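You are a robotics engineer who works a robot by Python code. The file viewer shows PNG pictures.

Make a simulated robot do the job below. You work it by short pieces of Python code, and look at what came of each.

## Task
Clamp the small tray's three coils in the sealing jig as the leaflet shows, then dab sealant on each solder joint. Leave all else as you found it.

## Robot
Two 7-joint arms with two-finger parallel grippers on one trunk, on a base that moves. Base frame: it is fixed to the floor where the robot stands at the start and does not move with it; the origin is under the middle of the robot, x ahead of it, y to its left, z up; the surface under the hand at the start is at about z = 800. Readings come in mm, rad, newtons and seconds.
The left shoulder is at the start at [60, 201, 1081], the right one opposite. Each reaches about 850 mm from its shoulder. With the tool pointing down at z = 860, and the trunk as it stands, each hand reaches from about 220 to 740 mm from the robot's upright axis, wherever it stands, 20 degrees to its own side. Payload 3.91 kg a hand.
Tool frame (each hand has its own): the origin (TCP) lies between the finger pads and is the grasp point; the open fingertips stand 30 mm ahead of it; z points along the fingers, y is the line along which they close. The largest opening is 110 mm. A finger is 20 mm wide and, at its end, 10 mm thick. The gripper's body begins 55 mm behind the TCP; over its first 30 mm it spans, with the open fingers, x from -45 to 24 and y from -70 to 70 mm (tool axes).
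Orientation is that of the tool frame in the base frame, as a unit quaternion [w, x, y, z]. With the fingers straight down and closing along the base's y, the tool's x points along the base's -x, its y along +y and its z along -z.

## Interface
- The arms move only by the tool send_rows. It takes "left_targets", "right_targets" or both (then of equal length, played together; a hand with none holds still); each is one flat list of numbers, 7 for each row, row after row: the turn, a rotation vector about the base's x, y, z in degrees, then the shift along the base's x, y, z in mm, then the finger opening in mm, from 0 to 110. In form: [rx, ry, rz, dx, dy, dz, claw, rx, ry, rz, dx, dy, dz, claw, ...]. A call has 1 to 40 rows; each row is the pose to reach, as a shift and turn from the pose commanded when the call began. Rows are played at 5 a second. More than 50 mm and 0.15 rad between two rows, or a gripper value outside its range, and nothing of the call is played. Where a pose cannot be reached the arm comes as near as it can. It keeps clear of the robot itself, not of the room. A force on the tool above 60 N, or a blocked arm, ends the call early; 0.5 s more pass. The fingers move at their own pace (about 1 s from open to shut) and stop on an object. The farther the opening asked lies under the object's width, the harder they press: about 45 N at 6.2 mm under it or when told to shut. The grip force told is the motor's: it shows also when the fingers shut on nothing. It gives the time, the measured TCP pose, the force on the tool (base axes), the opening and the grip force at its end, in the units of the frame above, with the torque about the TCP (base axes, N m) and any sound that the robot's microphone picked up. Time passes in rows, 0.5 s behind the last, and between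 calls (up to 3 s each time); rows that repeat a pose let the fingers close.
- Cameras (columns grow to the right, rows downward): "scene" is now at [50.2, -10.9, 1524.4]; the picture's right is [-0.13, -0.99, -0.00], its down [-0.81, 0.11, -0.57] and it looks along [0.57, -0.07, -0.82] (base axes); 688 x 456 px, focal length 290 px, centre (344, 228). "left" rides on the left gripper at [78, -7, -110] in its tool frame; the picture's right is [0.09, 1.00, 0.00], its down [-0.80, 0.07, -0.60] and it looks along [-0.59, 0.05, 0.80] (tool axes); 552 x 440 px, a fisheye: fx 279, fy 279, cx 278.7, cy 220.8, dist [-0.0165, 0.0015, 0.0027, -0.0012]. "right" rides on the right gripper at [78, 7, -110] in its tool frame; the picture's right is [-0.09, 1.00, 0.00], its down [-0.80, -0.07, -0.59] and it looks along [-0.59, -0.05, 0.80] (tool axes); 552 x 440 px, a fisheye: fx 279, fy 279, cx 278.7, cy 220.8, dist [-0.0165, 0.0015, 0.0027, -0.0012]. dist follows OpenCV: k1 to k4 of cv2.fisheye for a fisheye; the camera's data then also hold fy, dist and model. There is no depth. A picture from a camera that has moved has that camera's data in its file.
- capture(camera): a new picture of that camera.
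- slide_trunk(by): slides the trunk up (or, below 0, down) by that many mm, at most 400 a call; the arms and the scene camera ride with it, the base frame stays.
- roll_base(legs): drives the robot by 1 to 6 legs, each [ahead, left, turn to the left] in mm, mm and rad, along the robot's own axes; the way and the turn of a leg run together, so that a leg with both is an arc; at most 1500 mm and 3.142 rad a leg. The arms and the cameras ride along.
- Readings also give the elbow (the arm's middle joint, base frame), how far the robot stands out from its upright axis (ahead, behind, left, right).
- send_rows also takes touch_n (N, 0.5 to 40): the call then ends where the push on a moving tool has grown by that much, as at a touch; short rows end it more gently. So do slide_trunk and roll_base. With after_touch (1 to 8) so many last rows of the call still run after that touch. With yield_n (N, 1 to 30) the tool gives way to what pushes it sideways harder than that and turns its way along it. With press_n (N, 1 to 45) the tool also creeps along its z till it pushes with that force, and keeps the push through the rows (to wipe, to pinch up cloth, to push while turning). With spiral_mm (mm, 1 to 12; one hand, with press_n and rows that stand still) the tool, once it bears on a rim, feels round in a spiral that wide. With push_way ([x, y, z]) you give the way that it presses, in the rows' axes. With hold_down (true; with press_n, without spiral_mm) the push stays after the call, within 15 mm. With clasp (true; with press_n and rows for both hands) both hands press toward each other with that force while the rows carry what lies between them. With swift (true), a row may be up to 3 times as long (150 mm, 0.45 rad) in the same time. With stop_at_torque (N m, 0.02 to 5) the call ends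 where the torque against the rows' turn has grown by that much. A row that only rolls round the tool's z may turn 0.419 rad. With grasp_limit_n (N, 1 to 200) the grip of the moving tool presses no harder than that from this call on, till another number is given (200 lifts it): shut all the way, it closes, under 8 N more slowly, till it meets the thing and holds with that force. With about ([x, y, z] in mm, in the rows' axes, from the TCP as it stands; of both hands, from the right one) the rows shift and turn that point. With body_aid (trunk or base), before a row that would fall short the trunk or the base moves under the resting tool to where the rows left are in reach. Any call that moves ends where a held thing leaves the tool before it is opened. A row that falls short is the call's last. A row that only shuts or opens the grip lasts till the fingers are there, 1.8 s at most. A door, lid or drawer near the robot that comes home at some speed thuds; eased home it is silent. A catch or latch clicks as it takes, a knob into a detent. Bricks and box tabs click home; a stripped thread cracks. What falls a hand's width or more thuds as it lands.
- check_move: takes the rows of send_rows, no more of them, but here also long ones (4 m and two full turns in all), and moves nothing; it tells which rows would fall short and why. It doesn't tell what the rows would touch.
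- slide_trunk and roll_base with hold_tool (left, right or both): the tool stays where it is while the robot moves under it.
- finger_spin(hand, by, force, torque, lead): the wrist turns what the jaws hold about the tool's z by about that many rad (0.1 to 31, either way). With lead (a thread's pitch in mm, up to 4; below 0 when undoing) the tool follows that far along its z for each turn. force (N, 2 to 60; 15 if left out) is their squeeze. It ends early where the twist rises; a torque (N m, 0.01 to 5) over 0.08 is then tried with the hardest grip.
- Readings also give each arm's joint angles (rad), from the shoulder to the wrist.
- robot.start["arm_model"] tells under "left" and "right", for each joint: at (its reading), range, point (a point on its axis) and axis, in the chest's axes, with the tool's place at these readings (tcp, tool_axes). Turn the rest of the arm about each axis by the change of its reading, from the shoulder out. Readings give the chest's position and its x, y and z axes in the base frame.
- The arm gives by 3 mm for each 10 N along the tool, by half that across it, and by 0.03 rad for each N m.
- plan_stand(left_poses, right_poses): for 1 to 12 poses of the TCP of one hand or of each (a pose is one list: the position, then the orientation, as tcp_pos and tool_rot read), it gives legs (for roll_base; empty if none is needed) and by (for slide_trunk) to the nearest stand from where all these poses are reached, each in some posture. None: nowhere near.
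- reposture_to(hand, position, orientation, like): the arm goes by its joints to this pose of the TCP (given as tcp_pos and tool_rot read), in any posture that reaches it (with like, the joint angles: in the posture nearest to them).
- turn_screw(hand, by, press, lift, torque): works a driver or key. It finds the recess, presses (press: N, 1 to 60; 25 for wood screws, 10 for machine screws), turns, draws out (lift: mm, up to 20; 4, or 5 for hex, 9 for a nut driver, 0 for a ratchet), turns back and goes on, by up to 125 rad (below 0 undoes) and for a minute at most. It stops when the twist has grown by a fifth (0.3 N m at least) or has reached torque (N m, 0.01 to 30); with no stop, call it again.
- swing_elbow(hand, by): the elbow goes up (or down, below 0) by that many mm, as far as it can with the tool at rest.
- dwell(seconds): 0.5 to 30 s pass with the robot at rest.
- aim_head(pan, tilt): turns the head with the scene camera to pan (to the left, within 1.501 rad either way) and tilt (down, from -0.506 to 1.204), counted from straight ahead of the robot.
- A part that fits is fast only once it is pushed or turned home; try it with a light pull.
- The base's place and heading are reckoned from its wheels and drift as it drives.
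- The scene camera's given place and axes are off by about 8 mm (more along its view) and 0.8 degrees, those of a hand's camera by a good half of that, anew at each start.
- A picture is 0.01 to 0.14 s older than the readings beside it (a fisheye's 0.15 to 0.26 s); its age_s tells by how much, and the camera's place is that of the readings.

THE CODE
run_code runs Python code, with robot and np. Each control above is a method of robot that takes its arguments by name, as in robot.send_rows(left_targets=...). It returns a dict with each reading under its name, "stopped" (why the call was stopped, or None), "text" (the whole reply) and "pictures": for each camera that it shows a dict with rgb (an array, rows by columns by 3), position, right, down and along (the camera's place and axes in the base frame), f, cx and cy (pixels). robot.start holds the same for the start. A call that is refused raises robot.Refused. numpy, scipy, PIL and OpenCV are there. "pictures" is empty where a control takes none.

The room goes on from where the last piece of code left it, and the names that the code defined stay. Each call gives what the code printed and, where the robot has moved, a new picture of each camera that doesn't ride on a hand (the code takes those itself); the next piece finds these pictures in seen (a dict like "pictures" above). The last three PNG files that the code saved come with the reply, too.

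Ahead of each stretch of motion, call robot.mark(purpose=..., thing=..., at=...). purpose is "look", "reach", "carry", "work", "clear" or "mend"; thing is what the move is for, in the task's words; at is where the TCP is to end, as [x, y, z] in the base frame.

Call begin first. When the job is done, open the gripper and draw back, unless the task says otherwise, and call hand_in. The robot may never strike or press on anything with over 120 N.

Request:
begin()

```text
The code runs in /workdir/runs/start0.
clock: 0.0
left_tcp_pos: [437.6, 85.5, 968.2]
left_tool_rot: [-0.001, 0.0, 1.0, -0.001]
left_force: [0.0, -0.4, -0.1]
left_moment: [-0.01, 0.01, 0.03]
left_gripper_width: 110.0
left_grasp_force: 0.0
left_joint angles: [-0.361, 0.604, -0.005, 1.803, -0.417, 0.904, 0.646]
left_elbow: [238.8, 234.8, 1365.7]
right_tcp_pos: [405.7, -317.2, 1016.7]
right_tool_rot: [-0.002, -0.001, 1.0, -0.001]
right_force: [0.5, 0.2, -0.3]
right_moment: [0.0, -0.02, -0.01]
right_gripper_width: 110.1
right_grasp_force: 0.0
right_joint angles: [0.159, 0.236, -0.019, 1.864, -0.403, 1.016, 0.035]
right_elbow: [140.1, -326.6, 1387.2]
trunk travel left (down, up): [-525.0, 65.0]
robot x, y, heading: [0.8, -3.9, -0.004]
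stands out: [494.0, 287.0, 297.0, 389.0]
chest position: [2.2, -1.0, 1081.8]
chest axes: [[1.0, 0.0, -0.0017], [0.0, 1.0, 0.0006], [0.0017, -0.0006, 1.0]]
head pan, tilt: [-0.129, 0.958]
at 0 s; pictures: scene
```

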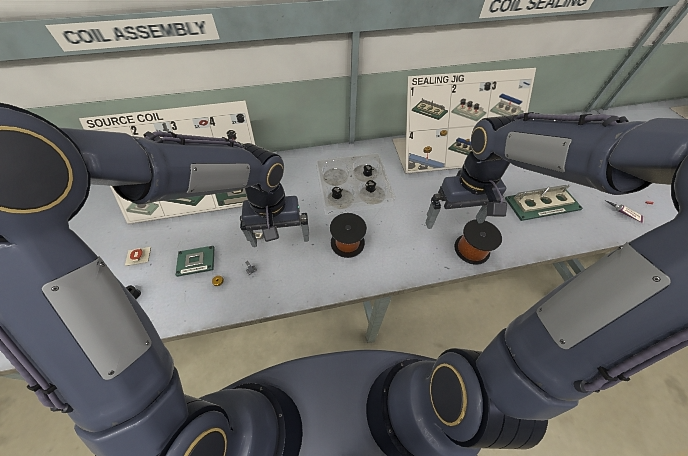

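```python
from PIL import Image
import json
print(robot.start.keys())
print(robot.start['arm_model'])
def save(p,name,scale=1,box=None):
    im=Image.fromarray(p['rgb'])
    if box: im=im.crop(box)
    if scale!=1: im=im.resize((int(im.width*scale),int(im.height*scale)),Image.LANCZOS)
    im.save(name)
P={}
for c in ['scene','left','right']:
    r=robot.capture(camera=c)
    P[c]=r['pictures'][c]
    print({k:v for k,v in P[c].items() if k!='rgb'})
save(P['scene'],'s.png',2.5)
save(P['left'],'l.png',2)
save(P['right'],'r.png',2)
```

```text
dict_keys(['stopped', 'text', 'clock', 'left_tcp_pos', 'left_tool_rot', 'left_force', 'left_moment', 'left_gripper_width', 'left_grasp_force', 'left_joint angles', 'left_elbow', 'right_tcp_pos', 'right_tool_rot', 'right_force', 'right_moment', 'right_gripper_width', 'right_grasp_force', 'right_joint angles', 'right_elbow', 'trunk travel left (down, up)', 'robot x, y, heading', 'stands out', 'chest position', 'chest axes', 'head pan, tilt', 'pictures', 'arm_model'])
{'left': {'at': [-0.36163, 0.60371, -0.00489, 1.8038, -0.41766, 0.90443, 0.64577], 'range': [[-2.25147, 2.25147], [-1.46608, 2.05949], [-2.56563, 2.56563], [0.03491, 2.6529], [-2.86234, 2.86234], [-2.00713, 2.00713], [-3.00197, 3.00197]], 'point': [[58.4, 146.7, -150.9], [58.1, 202.0, 0.2], [111.8, 211.5, 85.7], [237.1, 233.8, 285.2], [299.9, 186.5, 223.7], [433.4, 86.1, 92.9], [433.6, 86.0, 22.9]], 'axis': [[-0.0016, 0.3434, 0.9392], [0.3544, 0.8784, -0.3206], [-0.5295, -0.0941, -0.8431], [0.3507, 0.8807, -0.3185], [-0.6294, 0.4735, 0.6162], [0.6018, 0.7986, 0.001], [-0.0025, 0.0006, 1.0]], 'slides': [False, False, False, False, False, False, False], 'tcp': [434.0, 85.9, -112.1], 'tool_axes': [[-1.0, 0.0, -0.0025], [0.0, 1.0, -0.0006], [0.0025, -0.0006, -1.0]]}, 'right':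 {'at': [0.15813, 0.23475, -0.0185, 1.86454, -0.40335, 1.01578, 0.03403], 'range': [[-2.25147, 2.25147], [-1.46608, 2.05949], [-2.56563, 2.56563], [0.03491, 2.6529], [-2.86234, 2.86234], [-2.00713, 2.00713], [-3.00197, 3.00197]], 'point': [[58.4, -145.7, -150.8], [58.1, -200.8, 0.4], [81.2, -238.1, 91.9], [135.2, -325.0, 305.2], [220.2, -322.1, 252.8], [400.7, -316.1, 141.5], [400.8, -316.1, 71.5]], 'axis': [[0.0016, 0.3424, -0.9396], [0.1568, 0.9278, 0.3384], [0.2281, -0.3674, 0.9017], [0.1746, 0.9265, 0.3333], [0.8508, 0.0285, -0.5248], [-0.034, 0.9994, -0.0008], [0.0025, -0.0007, -1.0]], 'slides': [False, False, False, False, False, False, False], 'tcp': [401.2, -316.2, -63.5], 'tool_axes': [[-1.0, 0.0001, -0.0025], [0.0001, 1.0, -0.0007], [0.0025, -0.0007, -1.0]]}}
{'position': array([  50.2,  -10.9, 1524.4]), 'right': array([-1.290e-01, -9.916e-01, -3.000e-04]), 'down': array([-0.8124,  0.1059, -0.5733]), 'along': array([ 0.5686, -0.0737, -0.8193]), 'f': 290.5, 'cx': 344.0, 'cy': 228.0, 'age_s': 0.04}
{'position': array([ 358.7,   77.8, 1077.2]), 'right': array([-0.0884,  0.9961, -0.0017]), 'down': array([0.8021, 0.0722, 0.5928]), 'along': array([ 0.5906,  0.051 , -0.8053]), 'f': 279.0, 'cx': 278.7, 'cy': 220.8, 'fy': 279.0, 'dist': array([-0.0165,  0.0015,  0.0027, -0.0012]), 'model': 'fisheye', 'age_s': 0.173}
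{'position': array([ 327.7, -309. , 1125.5]), 'right': array([8.86e-02, 9.96e-01, 5.00e-04]), 'down': array([ 0.8017, -0.0716,  0.5935]), 'along': array([ 0.5912, -0.0522, -0.8048]), 'f': 279.0, 'cx': 278.7, 'cy': 220.8, 'fy': 279.0, 'dist': array([-0.0165,  0.0015,  0.0027, -0.0012]), 'model': 'fisheye', 'age_s': 0.176}
at 0 s; pictures: s.png, l.png, r.png
```

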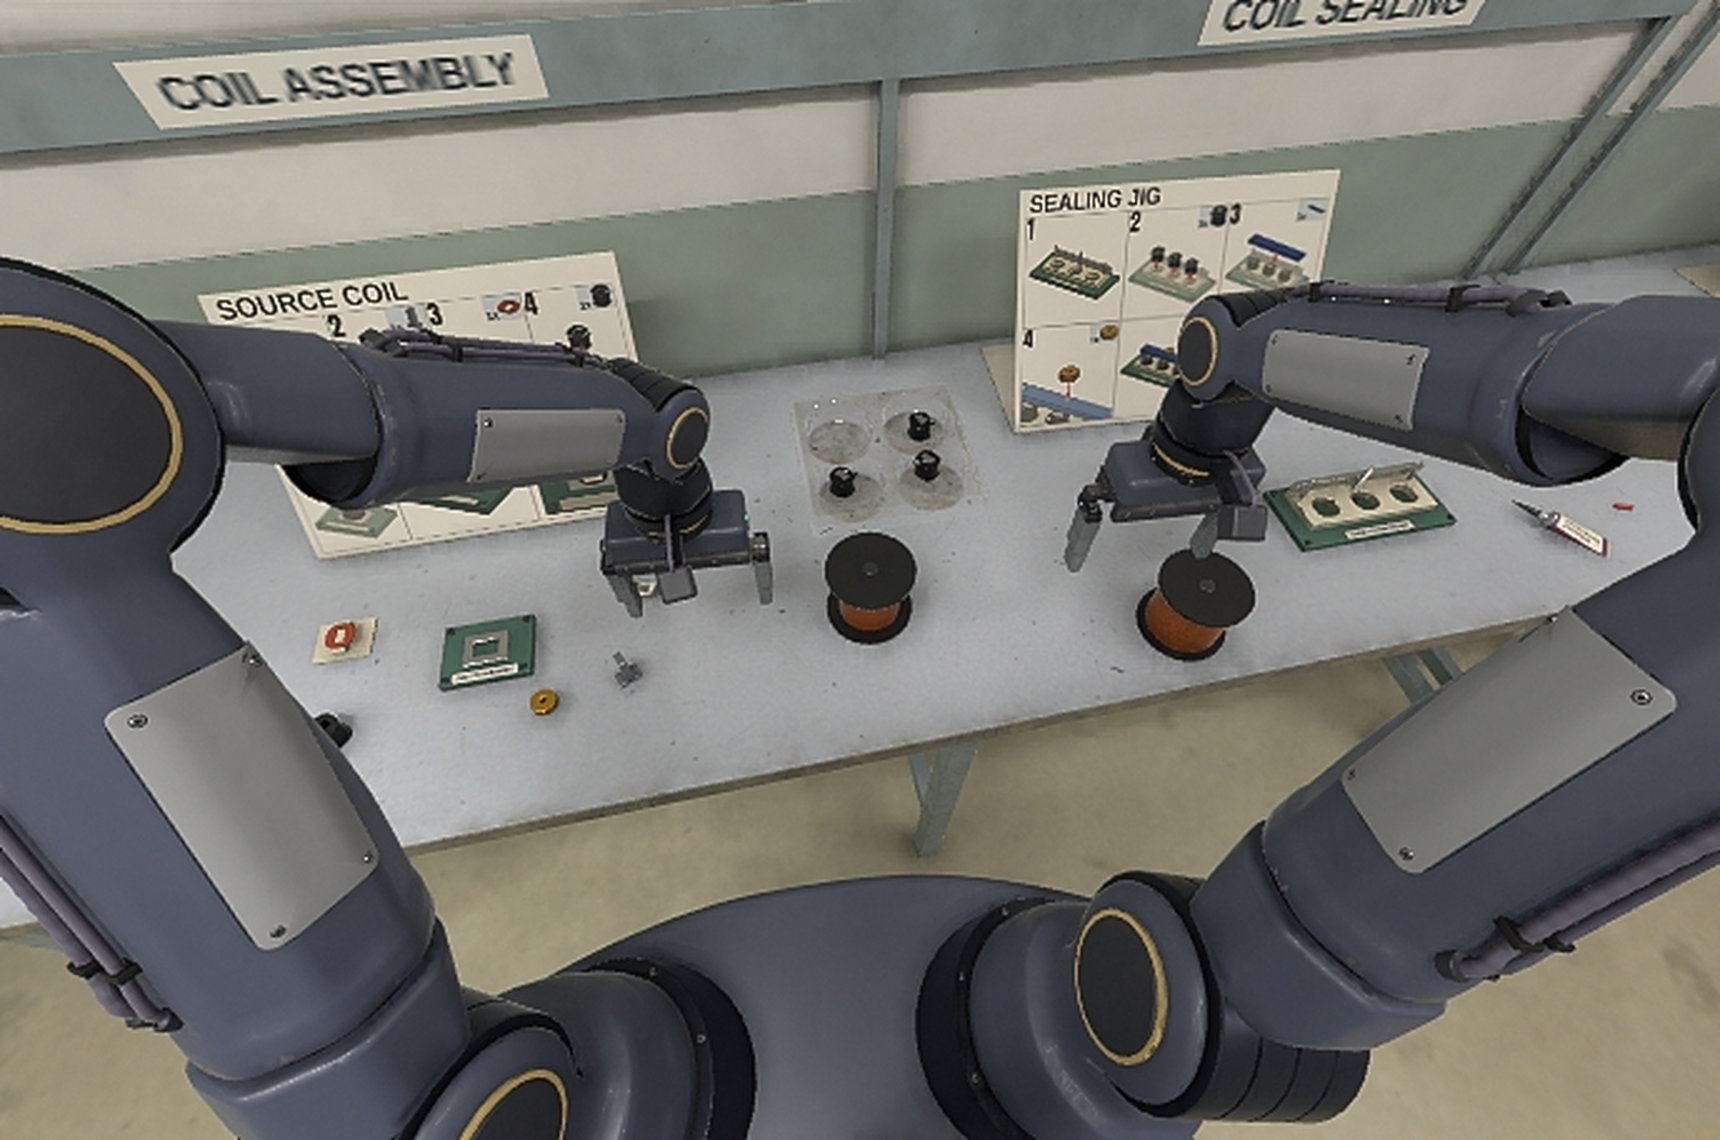

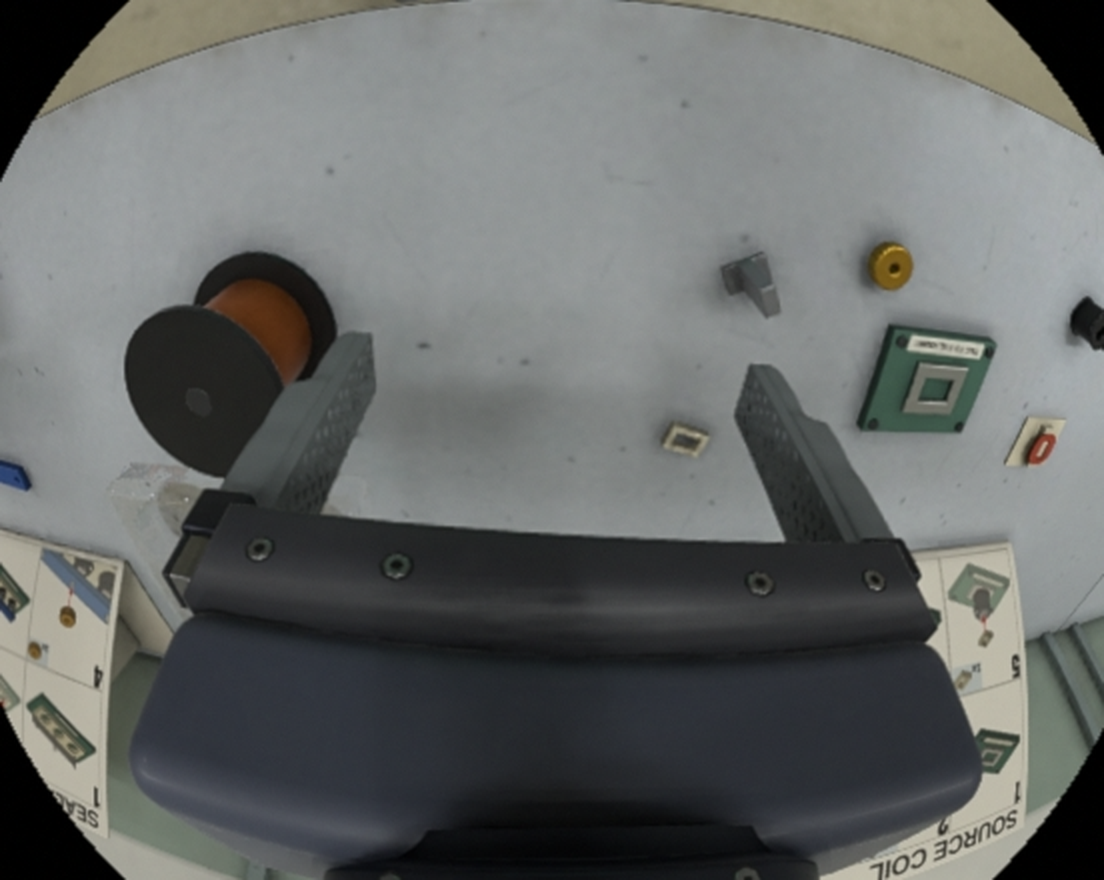

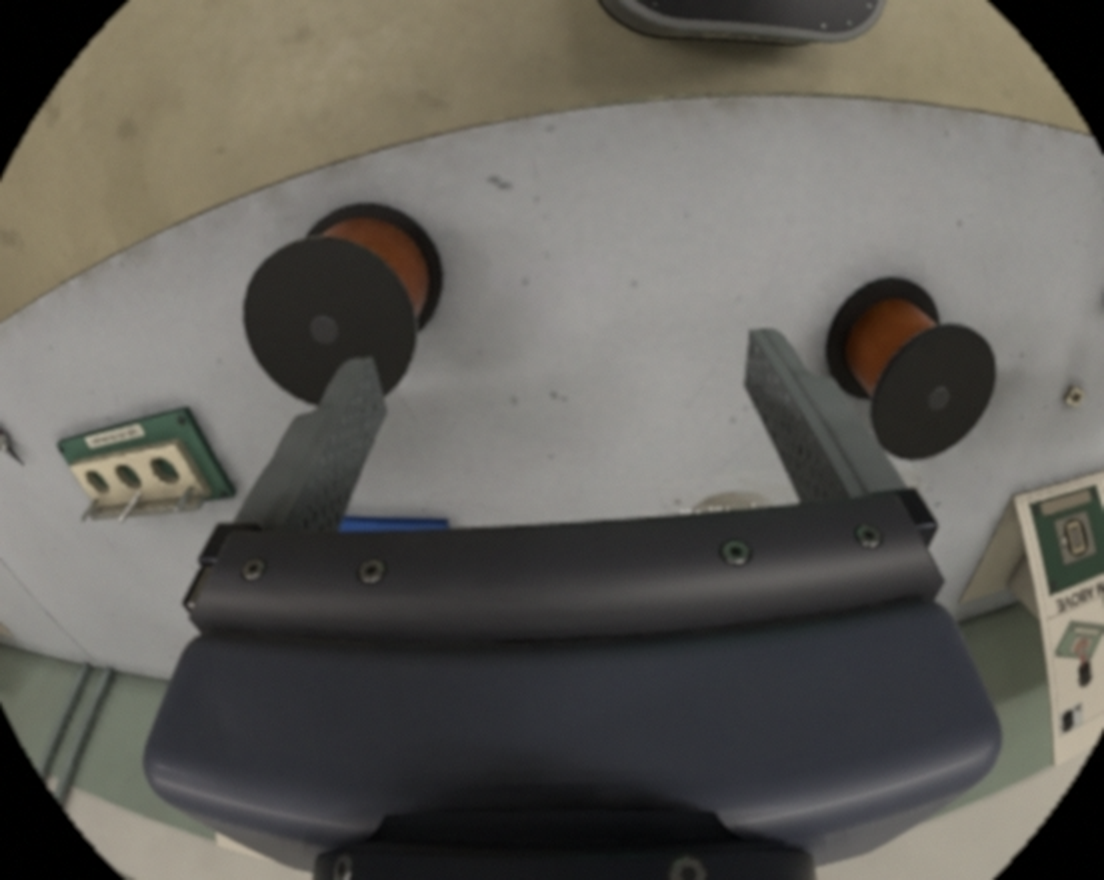

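```python
import cv2
from scipy.spatial.transform import Rotation as Rot
def ray(p,u,v):
    if p.get('model')=='fisheye':
        K=np.array([[p['f'],0,p['cx']],[0,p['fy'],p['cy']],[0,0,1.]])
        xd=(u-p['cx'])/p['f']; yd=(v-p['cy'])/p['fy']
        td=np.hypot(xd,yd); k=p['dist']; t=td
        for _ in range(20):
            t=td/(1+k[0]*t**2+k[1]*t**4+k[2]*t**6+k[3]*t**8)
        s=np.sin(t)/td if td>1e-9 else 1
        d=np.array([xd*s,yd*s,np.cos(t)])
    else:
        d=np.array([(u-p['cx'])/p['f'],(v-p['cy'])/p['f'],1.])
    w=d[0]*np.array(p['right'])+d[1]*np.array(p['down'])+d[2]*np.array(p['along'])
    return w/np.linalg.norm(w)
def onz(p,u,v,z=800):
    d=ray(p,u,v); o=np.array(p['position']); return o+d*(z-o[2])/d[2]
def proj(p,X):
    X=np.atleast_2d(np.array(X,float))-np.array(p['position'])
    x=X@np.array(p['right']);y=X@np.array(p['down']);z=X@np.array(p['along'])
    if p.get('model')=='fisheye':
        r=np.hypot(x,y); t=np.arctan2(r,z); k=p['dist']
        td=t*(1+k[0]*t**2+k[1]*t**4+k[2]*t**6+k[3]*t**8)
        return np.stack([p['cx']+p['f']*td*x/np.maximum(r,1e-9),p['cy']+p['fy']*td*y/np.maximum(r,1e-9)],-1)
    return np.stack([p['cx']+p['f']*x/z,p['cy']+p['f']*y/z],-1)
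def tri(obs):
    A=np.zeros((3,3));b=np.zeros(3)
    for p,u,v in obs:
        d=ray(p,u,v);M=np.eye(3)-np.outer(d,d);A+=M;b+=M@np.array(p['position'])
    X=np.linalg.solve(A,b)
    return X,[np.round(proj(p,X)[0]-[u,v],1) for p,u,v in obs]
np.set_printoptions(precision=2,suppress=True,linewidth=150)
s=P['scene']
for n,(u,v) in dict(c1=(842,488),c2=(927,470),c3=(920,432),spool1=(868,612),spool2=(1182,625),jig1=(1265,493),jig2=(1303,551),jig3=(1456,521),tube=(1570,530),cap=(1622,507),nut=(544,703),e1=(410,848),e2=(1560,608),leafL=(1014,433),wall=(880,358)).items():
    print(n,onz(s,u/2.5,v/2.5))
save(s,'a.png',8,(395,60,545,180))
save(s,'b.png',8,(495,170,665,235))
save(s,'c.png',10,(310,145,405,220))
```

```text
c1 [687.2  -69.54 800.  ]
c2 [ 704.32 -186.78  800.  ]
c3 [ 776.56 -190.11  800.  ]
spool1 [492.25 -77.61 800.  ]
spool2 [ 427.89 -435.15  800.  ]
jig1 [ 606.66 -619.98  800.  ]
jig2 [ 510.48 -624.4   800.  ]
jig3 [ 530.32 -840.82  800.  ]
tube [ 498.1  -975.16  800.  ]
cap [  524.16 -1067.84   800.  ]
nut [423.27 284.73 800.  ]
e1 [285.64 394.52 800.  ]
e2 [ 392.76 -883.94  800.  ]
leafL [ 757.57 -320.48  800.  ]
wall [ 941.53 -157.48  800.  ]
at 0 s; pictures: a.png, b.png, c.png
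```

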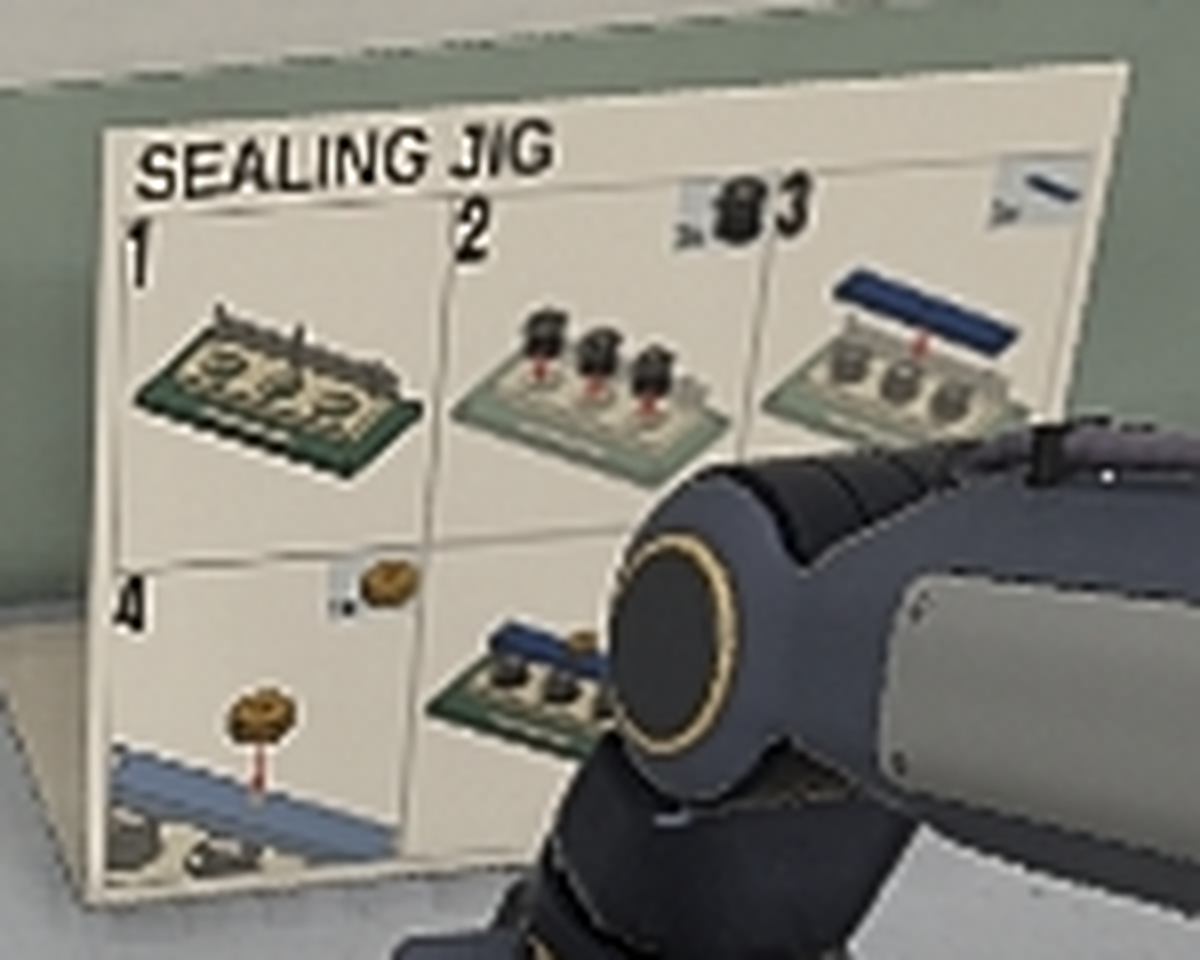

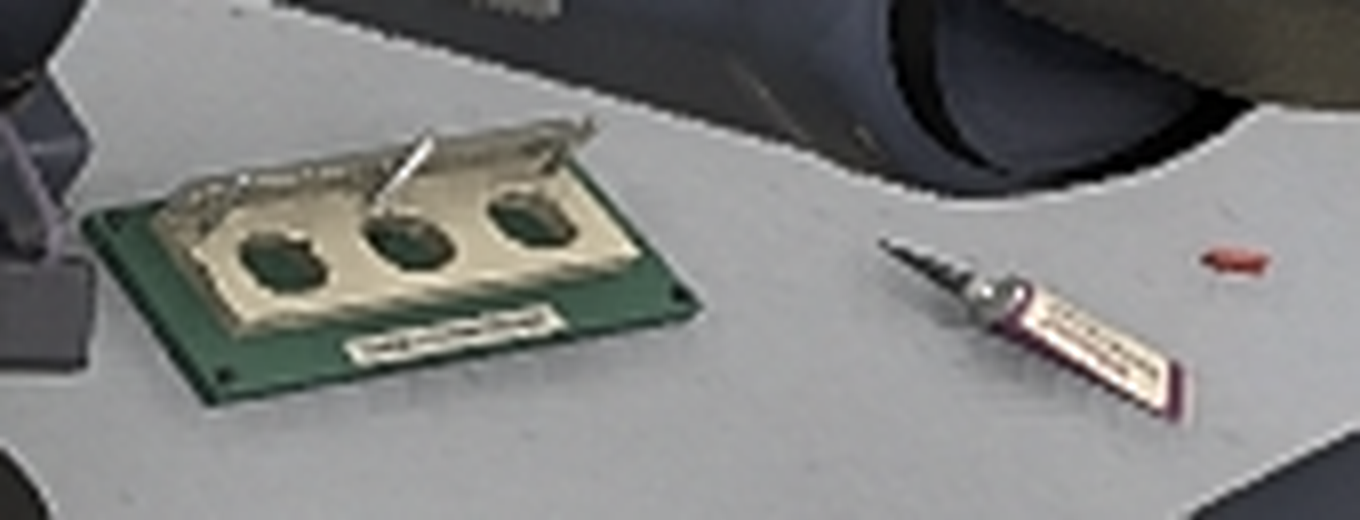

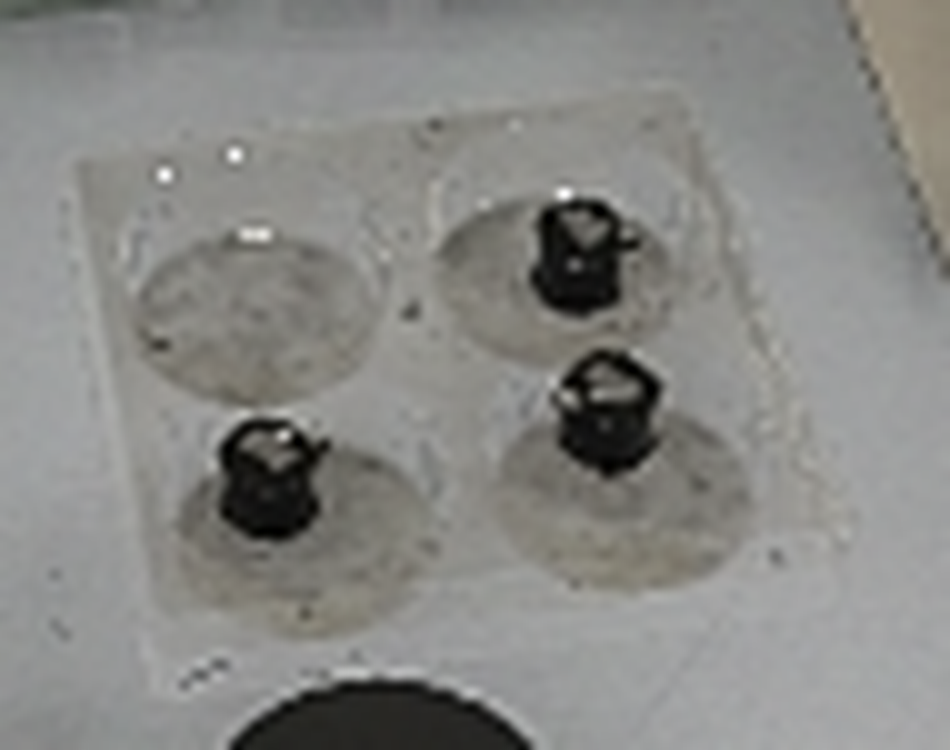

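```python
robot.mark(purpose="look",thing="sealing jig and leaflet",at=[405.7,-317.2,1016.7])
r=robot.aim_head(pan=-0.85,tilt=0.8)
print(r['text'])
s2=robot.capture(camera='scene')['pictures']['scene']
save(s2,'s.png',2.5)
```

```text
clock: 1.5
left_tcp_pos: [437.8, 85.6, 968.0]
left_tool_rot: [-0.001, 0.0, 1.0, 0.0]
left_force: [-0.2, 0.8, 0.4]
left_moment: [-0.03, -0.01, 0.04]
left_gripper_width: 110.0
left_grasp_force: 0.0
left_joint angles: [-0.361, 0.606, -0.005, 1.803, -0.417, 0.906, 0.646]
left_elbow: [241.0, 231.6, 1364.6]
right_tcp_pos: [405.8, -317.6, 1016.9]
right_tool_rot: [-0.002, -0.001, 1.0, 0.0]
right_force: [-0.2, 0.8, 0.2]
right_moment: [-0.03, 0.0, -0.02]
right_gripper_width: 110.1
right_grasp_force: 0.2
right_joint angles: [0.159, 0.236, -0.019, 1.862, -0.401, 1.018, 0.031]
right_elbow: [140.1, -326.6, 1387.2]
trunk travel left (down, up): [-525.0, 65.0]
robot x, y, heading: [0.8, -3.9, -0.004]
stands out: [494.0, 287.0, 297.0, 389.0]
chest position: [2.2, -1.0, 1081.8]
chest axes: [[1.0, 0.0, -0.0017], [0.0, 1.0, 0.0006], [0.0017, -0.0006, 1.0]]
head pan, tilt: [-0.85, 0.799]
at 1 s; pictures: scene, s.png
```

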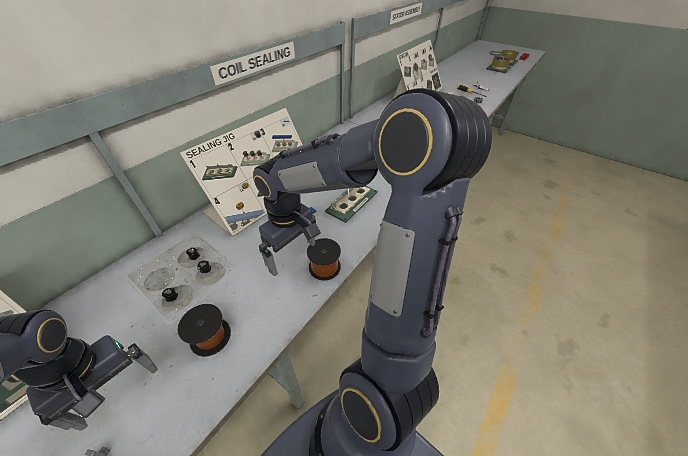

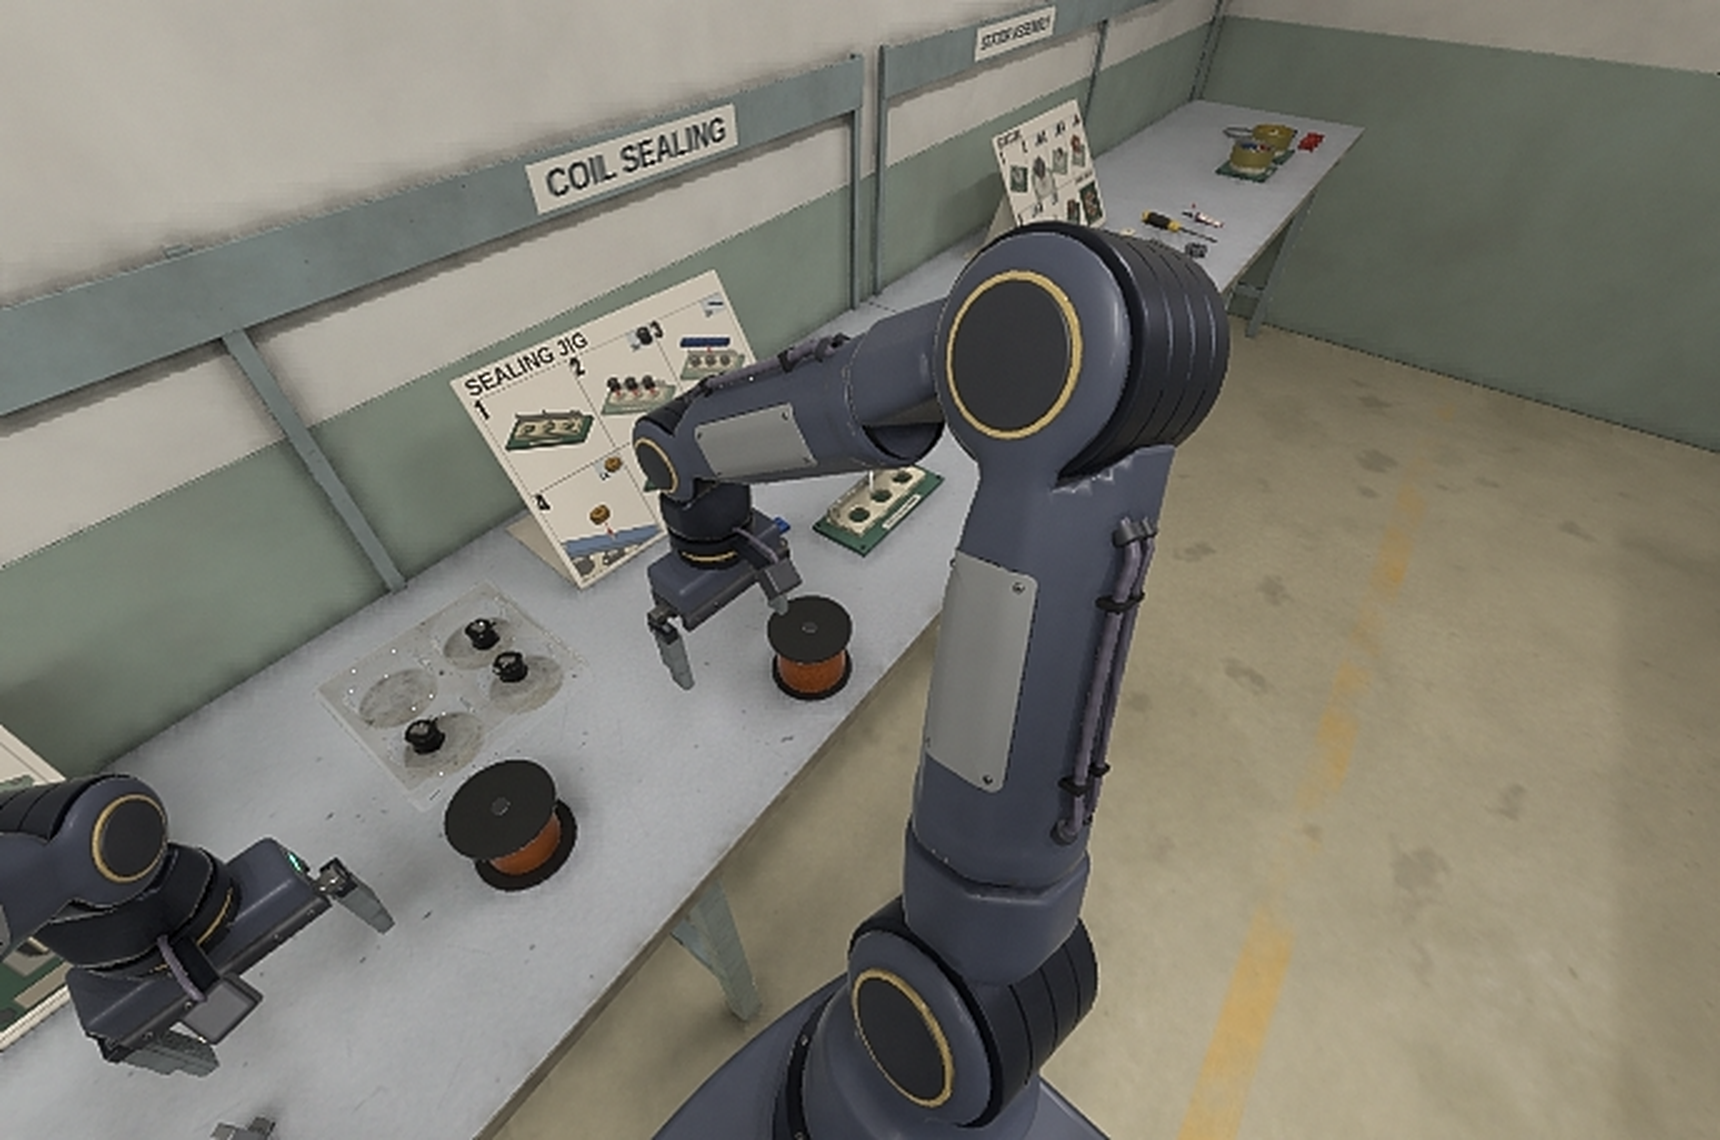

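```python
L,Rr=P['left'],P['right']
print(tri([(s,870/2.5,570/2.5),(L,199/2,402/2),(Rr,938/2,398/2),(s2,501/2.5,806/2.5)]))
print(tri([(s,1206/2.5,586/2.5),(Rr,324/2,330/2),(s2,809/2.5,628/2.5)]))
print('nut',tri([(s,544/2.5,700/2.5),(L,894/2,268/2)]))
print('jigcorner',tri([(s,1303/2.5,551/2.5),(Rr,188/2,408/2),(s2,864/2.5,556/2.5)]))
print('leg',onz(s,925/2.5,853/2.5,0),onz(s2,745/2.5,1018/2.5,0))
for z in (200,300,400): print('base',onz(Rr,780/2,42/2,z),onz(Rr,610/2,10/2,z),onz(Rr,880/2,10/2,z))
for z in (900,950,1000): print('chest',onz(s,370,350,z))
print('bar',onz(Rr,448/2,522/2,808),onz(Rr,340/2,520/2,808),onz(L,28/2,488/2,808),onz(s2,788/2.5,525/2.5,808))
for u,v in [(780,95),(500,121),(200,215),(1100,133)]: print('edge',onz(Rr,u/2,v/2,800))
```

```text
(array([497.77, -83.61, 879.1 ]), [array([ 1.4, -0.5]), array([2.8, 1.9]), array([1.9, 0.9]), array([1.3, 1. ])])
(array([ 423.6 , -428.5 ,  891.93]), [array([ 1.3, -0.7]), array([2.7, 1. ]), array([0.4, 0.8])])
nut (array([422.38, 281.24, 801.88]), [array([1., 1.]), array([1.8, 2.9])])
jigcorner (array([ 496.15, -607.16,  824.15]), [array([ 0.8, -0.4]), array([-0.2,  2.1]), array([0.1, 1.4])])
leg [ 401.77 -188.06    0.  ] [ 413.64 -183.83    0.  ]
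base [243.47  58.58 200.  ] [ 198.02 -216.29  200.  ] [153.61 254.04 200.  ]
base [252.57  18.86 300.  ] [ 212.03 -226.3   300.  ] [172.42 193.21 300.  ]
base [261.67 -20.85 400.  ] [ 226.04 -236.32  400.  ] [191.23 132.37 400.  ]
chest [177.35 -80.39 900.  ]
chest [167.17 -74.82 950.  ]
chest [ 156.99  -69.26 1000.  ]
bar [ 633.63 -425.    808.  ] [ 626.65 -520.04  808.  ] [ 661.36 -429.25  808.  ] [ 639.69 -599.3   808.  ]
edge [ 331.27 -180.53  800.  ]
edge [ 342.98 -342.29  800.  ]
edge [ 359.12 -550.28  800.  ]
edge [305.37 119.93 800.  ]
at 1 s; pictures: none, as the robot has not moved
```

```python
robot.mark(purpose="reach",thing="coils in the small tray and the sealing jig",at=[545,-500,968])
r=robot.roll_base(legs=[[136,-507,-0.14]])
print(r['text'])
robot.mark(purpose="look",thing="leaflet and sealing jig",at=list(map(float,r['left_tcp_pos'])))
r=robot.aim_head(pan=0.0,tilt=0.85)
def cap(c):
    return robot.capture(camera=c)['pictures'][c]
s3=cap('scene');l3=cap('left');r3=cap('right')
save(s3,'s.png',2.5);save(l3,'l.png',2);save(r3,'r.png',2)
```

```text
clock: 4.8
left_tcp_pos: [538.9, -496.0, 967.1]
left_tool_rot: [0.0, 0.069, 0.998, 0.001]
left_force: [-0.3, -0.4, -0.3]
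left_moment: [0.01, -0.01, 0.0]
left_gripper_width: 110.0
left_grasp_force: 0.1
left_joint angles: [-0.361, 0.606, -0.005, 1.803, -0.417, 0.906, 0.646]
left_elbow: [365.8, -322.9, 1365.2]
right_tcp_pos: [451.3, -890.2, 1015.2]
right_tool_rot: [-0.001, 0.069, 0.998, 0.002]
right_force: [0.4, -1.4, -0.2]
right_moment: [0.01, -0.01, -0.01]
right_gripper_width: 110.1
right_grasp_force: 0.0
right_joint angles: [0.159, 0.236, -0.019, 1.864, -0.403, 1.018, 0.033]
right_elbow: [188.1, -858.0, 1385.4]
trunk travel left (down, up): [-525.0, 65.0]
robot x, y, heading: [94.5, -520.9, -0.133]
stands out: [494.0, 287.0, 297.0, 389.0]
chest position: [95.8, -520.3, 1081.3]
chest axes: [[0.9905, -0.1375, -0.0018], [0.1375, 0.9905, 0.0008], [0.0017, -0.001, 1.0]]
head pan, tilt: [-0.85, 0.799]
at 6 s; pictures: scene, s.png, l.png, r.png
```

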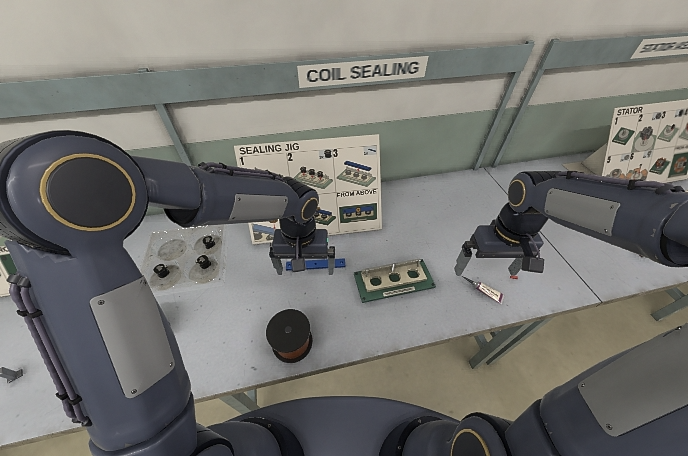

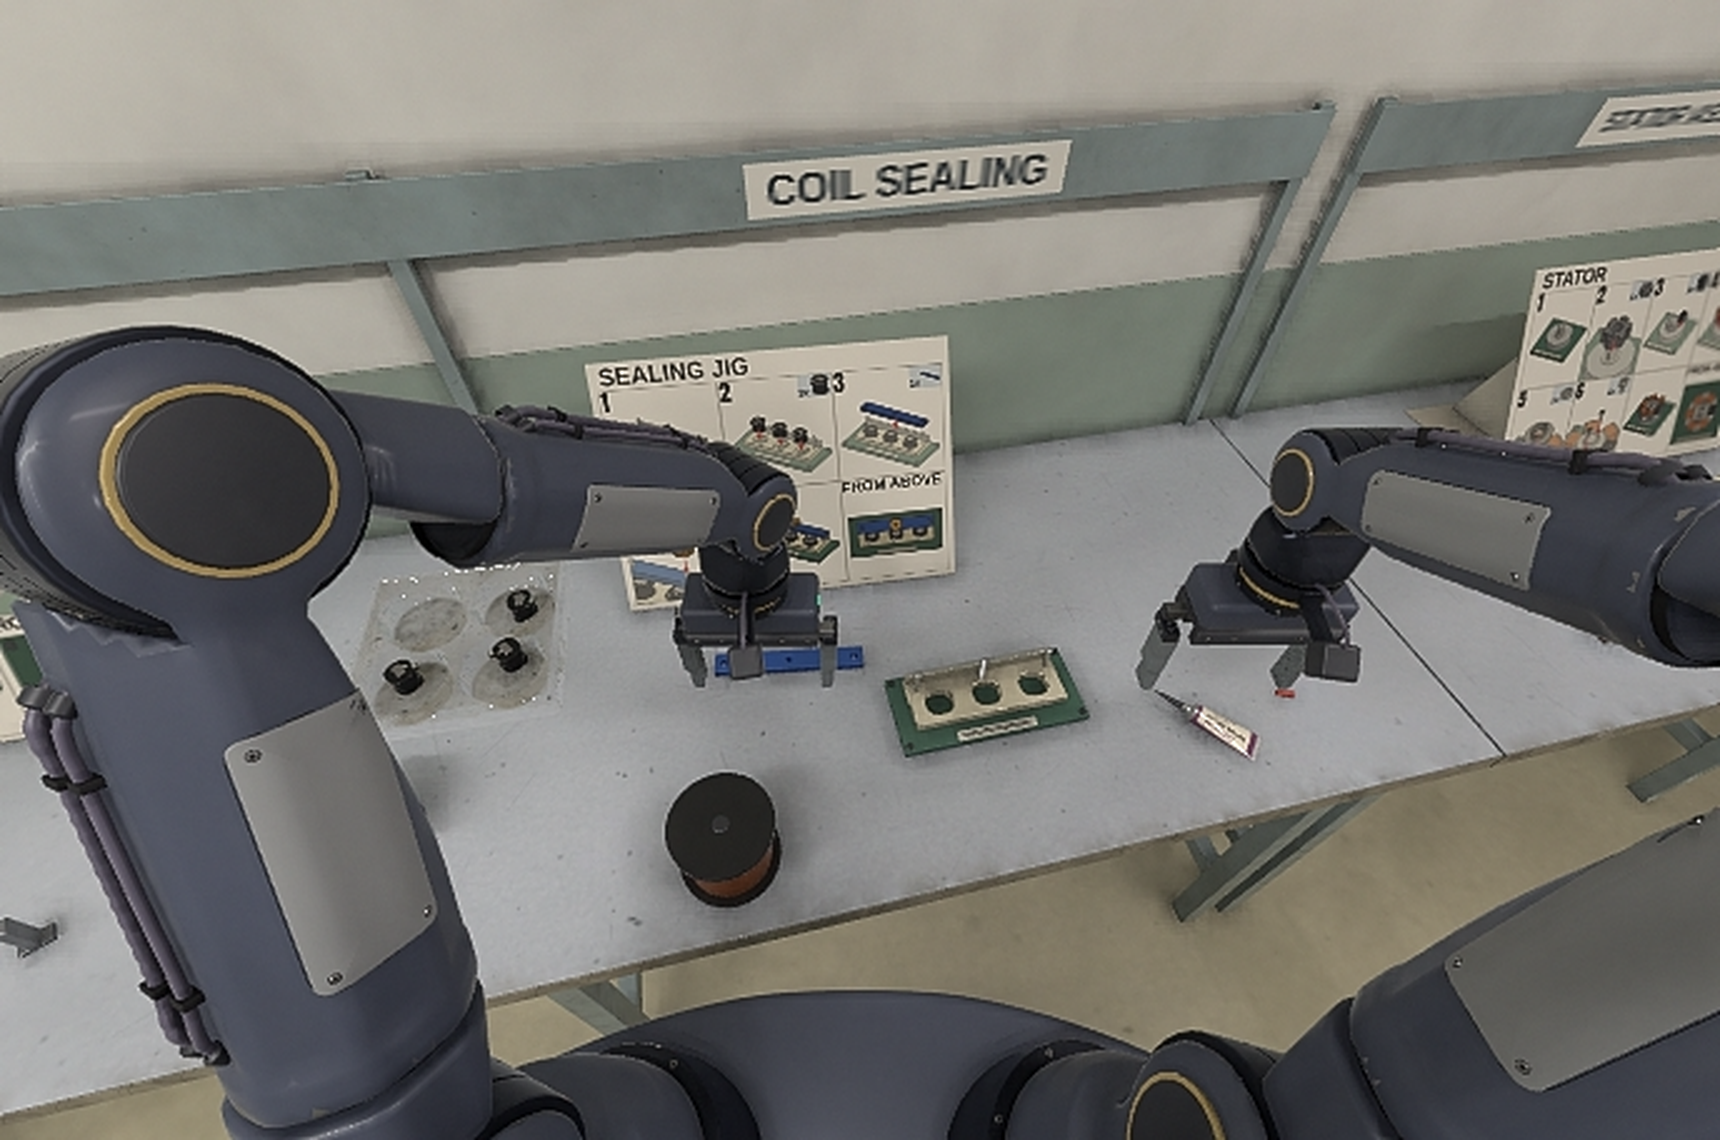

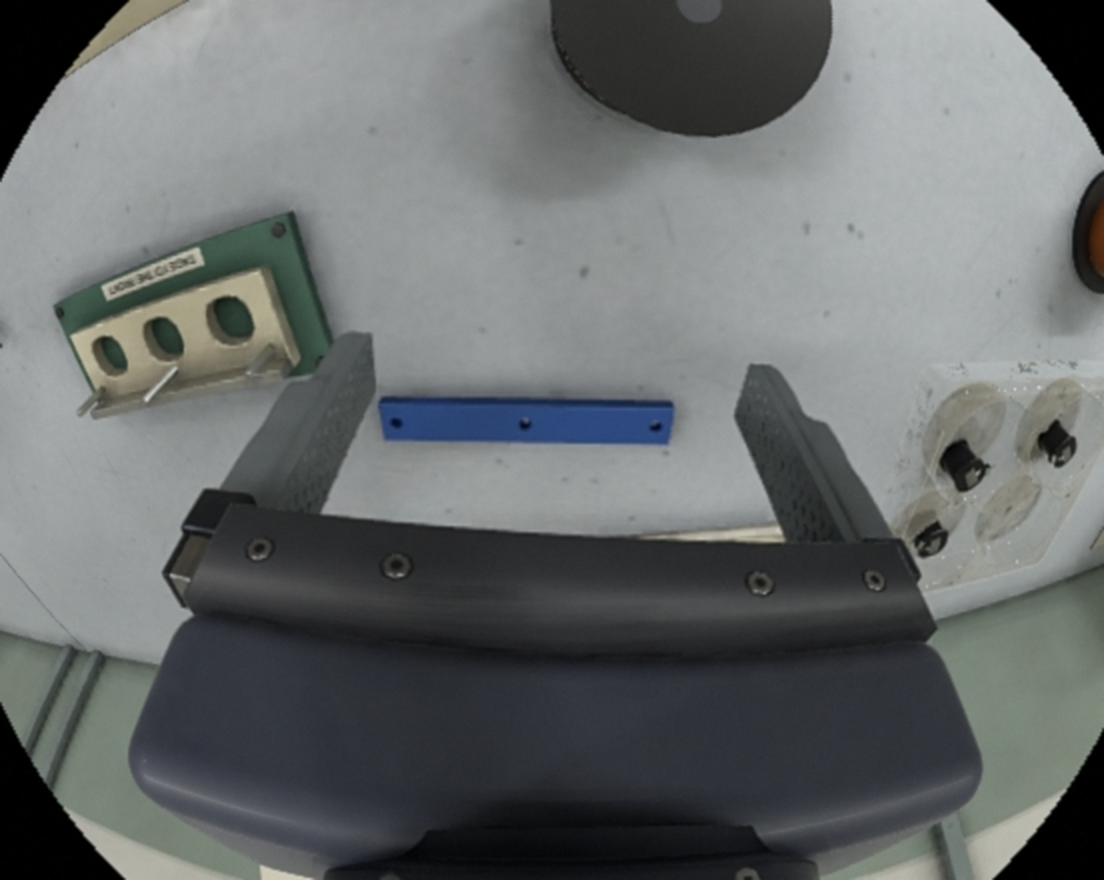

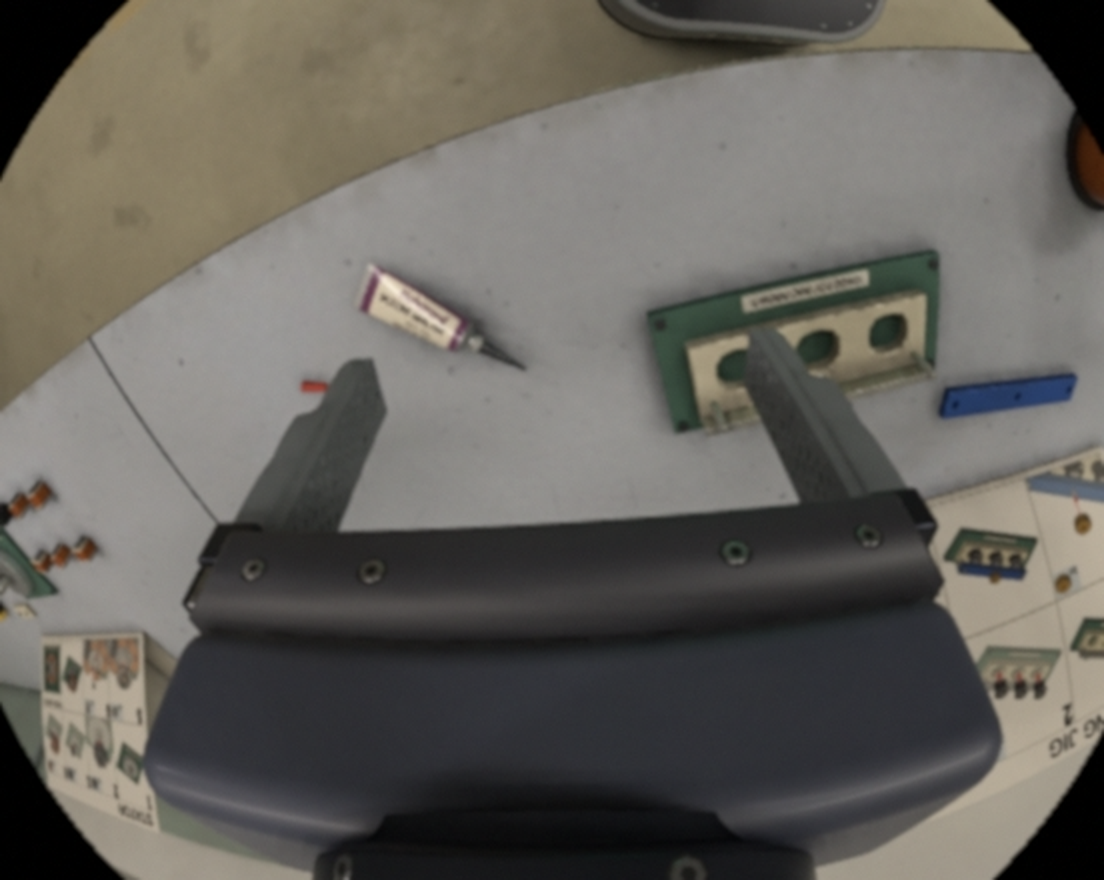

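```python
def view(p,center,fov_deg=20,size=900,up=(1,0,0),h=None):
    # virtual pinhole view centred on a 3D point
    o=np.array(p['position']);a=np.array(center,float)-o;a/=np.linalg.norm(a)
    rt=np.cross(a,np.array(up,float));rt/=np.linalg.norm(rt);dn=np.cross(a,rt)
    h=h or size
    f=size/2/np.tan(np.radians(fov_deg/2))
    uu,vv=np.meshgrid(np.arange(size)-size/2,np.arange(h)-h/2)
    D=(uu[...,None]*rt+vv[...,None]*dn)/f+a
    m=proj(p,o+D.reshape(-1,3)*100).reshape(h,size,2).astype(np.float32)
    im=cv2.remap(p['rgb'],m[...,0],m[...,1],cv2.INTER_CUBIC)
    return dict(rgb=im,position=o,right=rt,down=dn,along=a,f=f,cx=size/2,cy=h/2)
def ortho(p,cx,cy,z,w=200,h=120,ppm=6,grid=10):
    # top view on plane z: up=+x, right=-y
    W,H=int(w*ppm),int(h*ppm)
    uu,vv=np.meshgrid(np.arange(W),np.arange(H))
    X=np.stack([cx+(H/2-vv)/ppm,cy-(uu-W/2)/ppm,np.full(uu.shape,z,float)],-1)
    m=proj(p,X.reshape(-1,3)).reshape(H,W,2).astype(np.float32)
    im=cv2.remap(p['rgb'],m[...,0],m[...,1],cv2.INTER_CUBIC).copy()
    if grid:
        for x in np.arange(np.ceil((cx-h/2)/grid)*grid,cx+h/2,grid):
            v=int(round(H/2-(x-cx)*ppm));cv2.line(im,(0,v),(8,v),(255,255,0),1);cv2.putText(im,'%d'%x,(10,v+4),0,0.4,(255,255,0),1)
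        for y in np.arange(np.ceil((cy-w/2)/grid)*grid,cy+w/2,grid):
            u=int(round(W/2-(y-cy)*ppm));cv2.line(im,(u,0),(u,8),(255,255,0),1);cv2.putText(im,'%d'%y,(u-16,22),0,0.4,(255,255,0),1)
    return im
def capn(c,n=6):
    ps=[cap(c) for _ in range(n)]
    p=dict(ps[-1]);p['rgb']=np.clip(np.mean([q['rgb'].astype(float) for q in ps],0)+.5,0,255).astype(np.uint8);return p
def sv(im,name): Image.fromarray(im).save(name)
l3=capn('left');s3=capn('scene');r3=capn('right')
sv(ortho(l3,565,-725,810,w=250,h=170,ppm=5),'a.png')
save(s3,'b.png',10,(285,145,385,240))
sv(view(l3,[720,-130,815],35,1000,up=(0,0,1))['rgb'],'c.png')
```

```text
at 6 s; pictures: a.png, b.png, c.png
```

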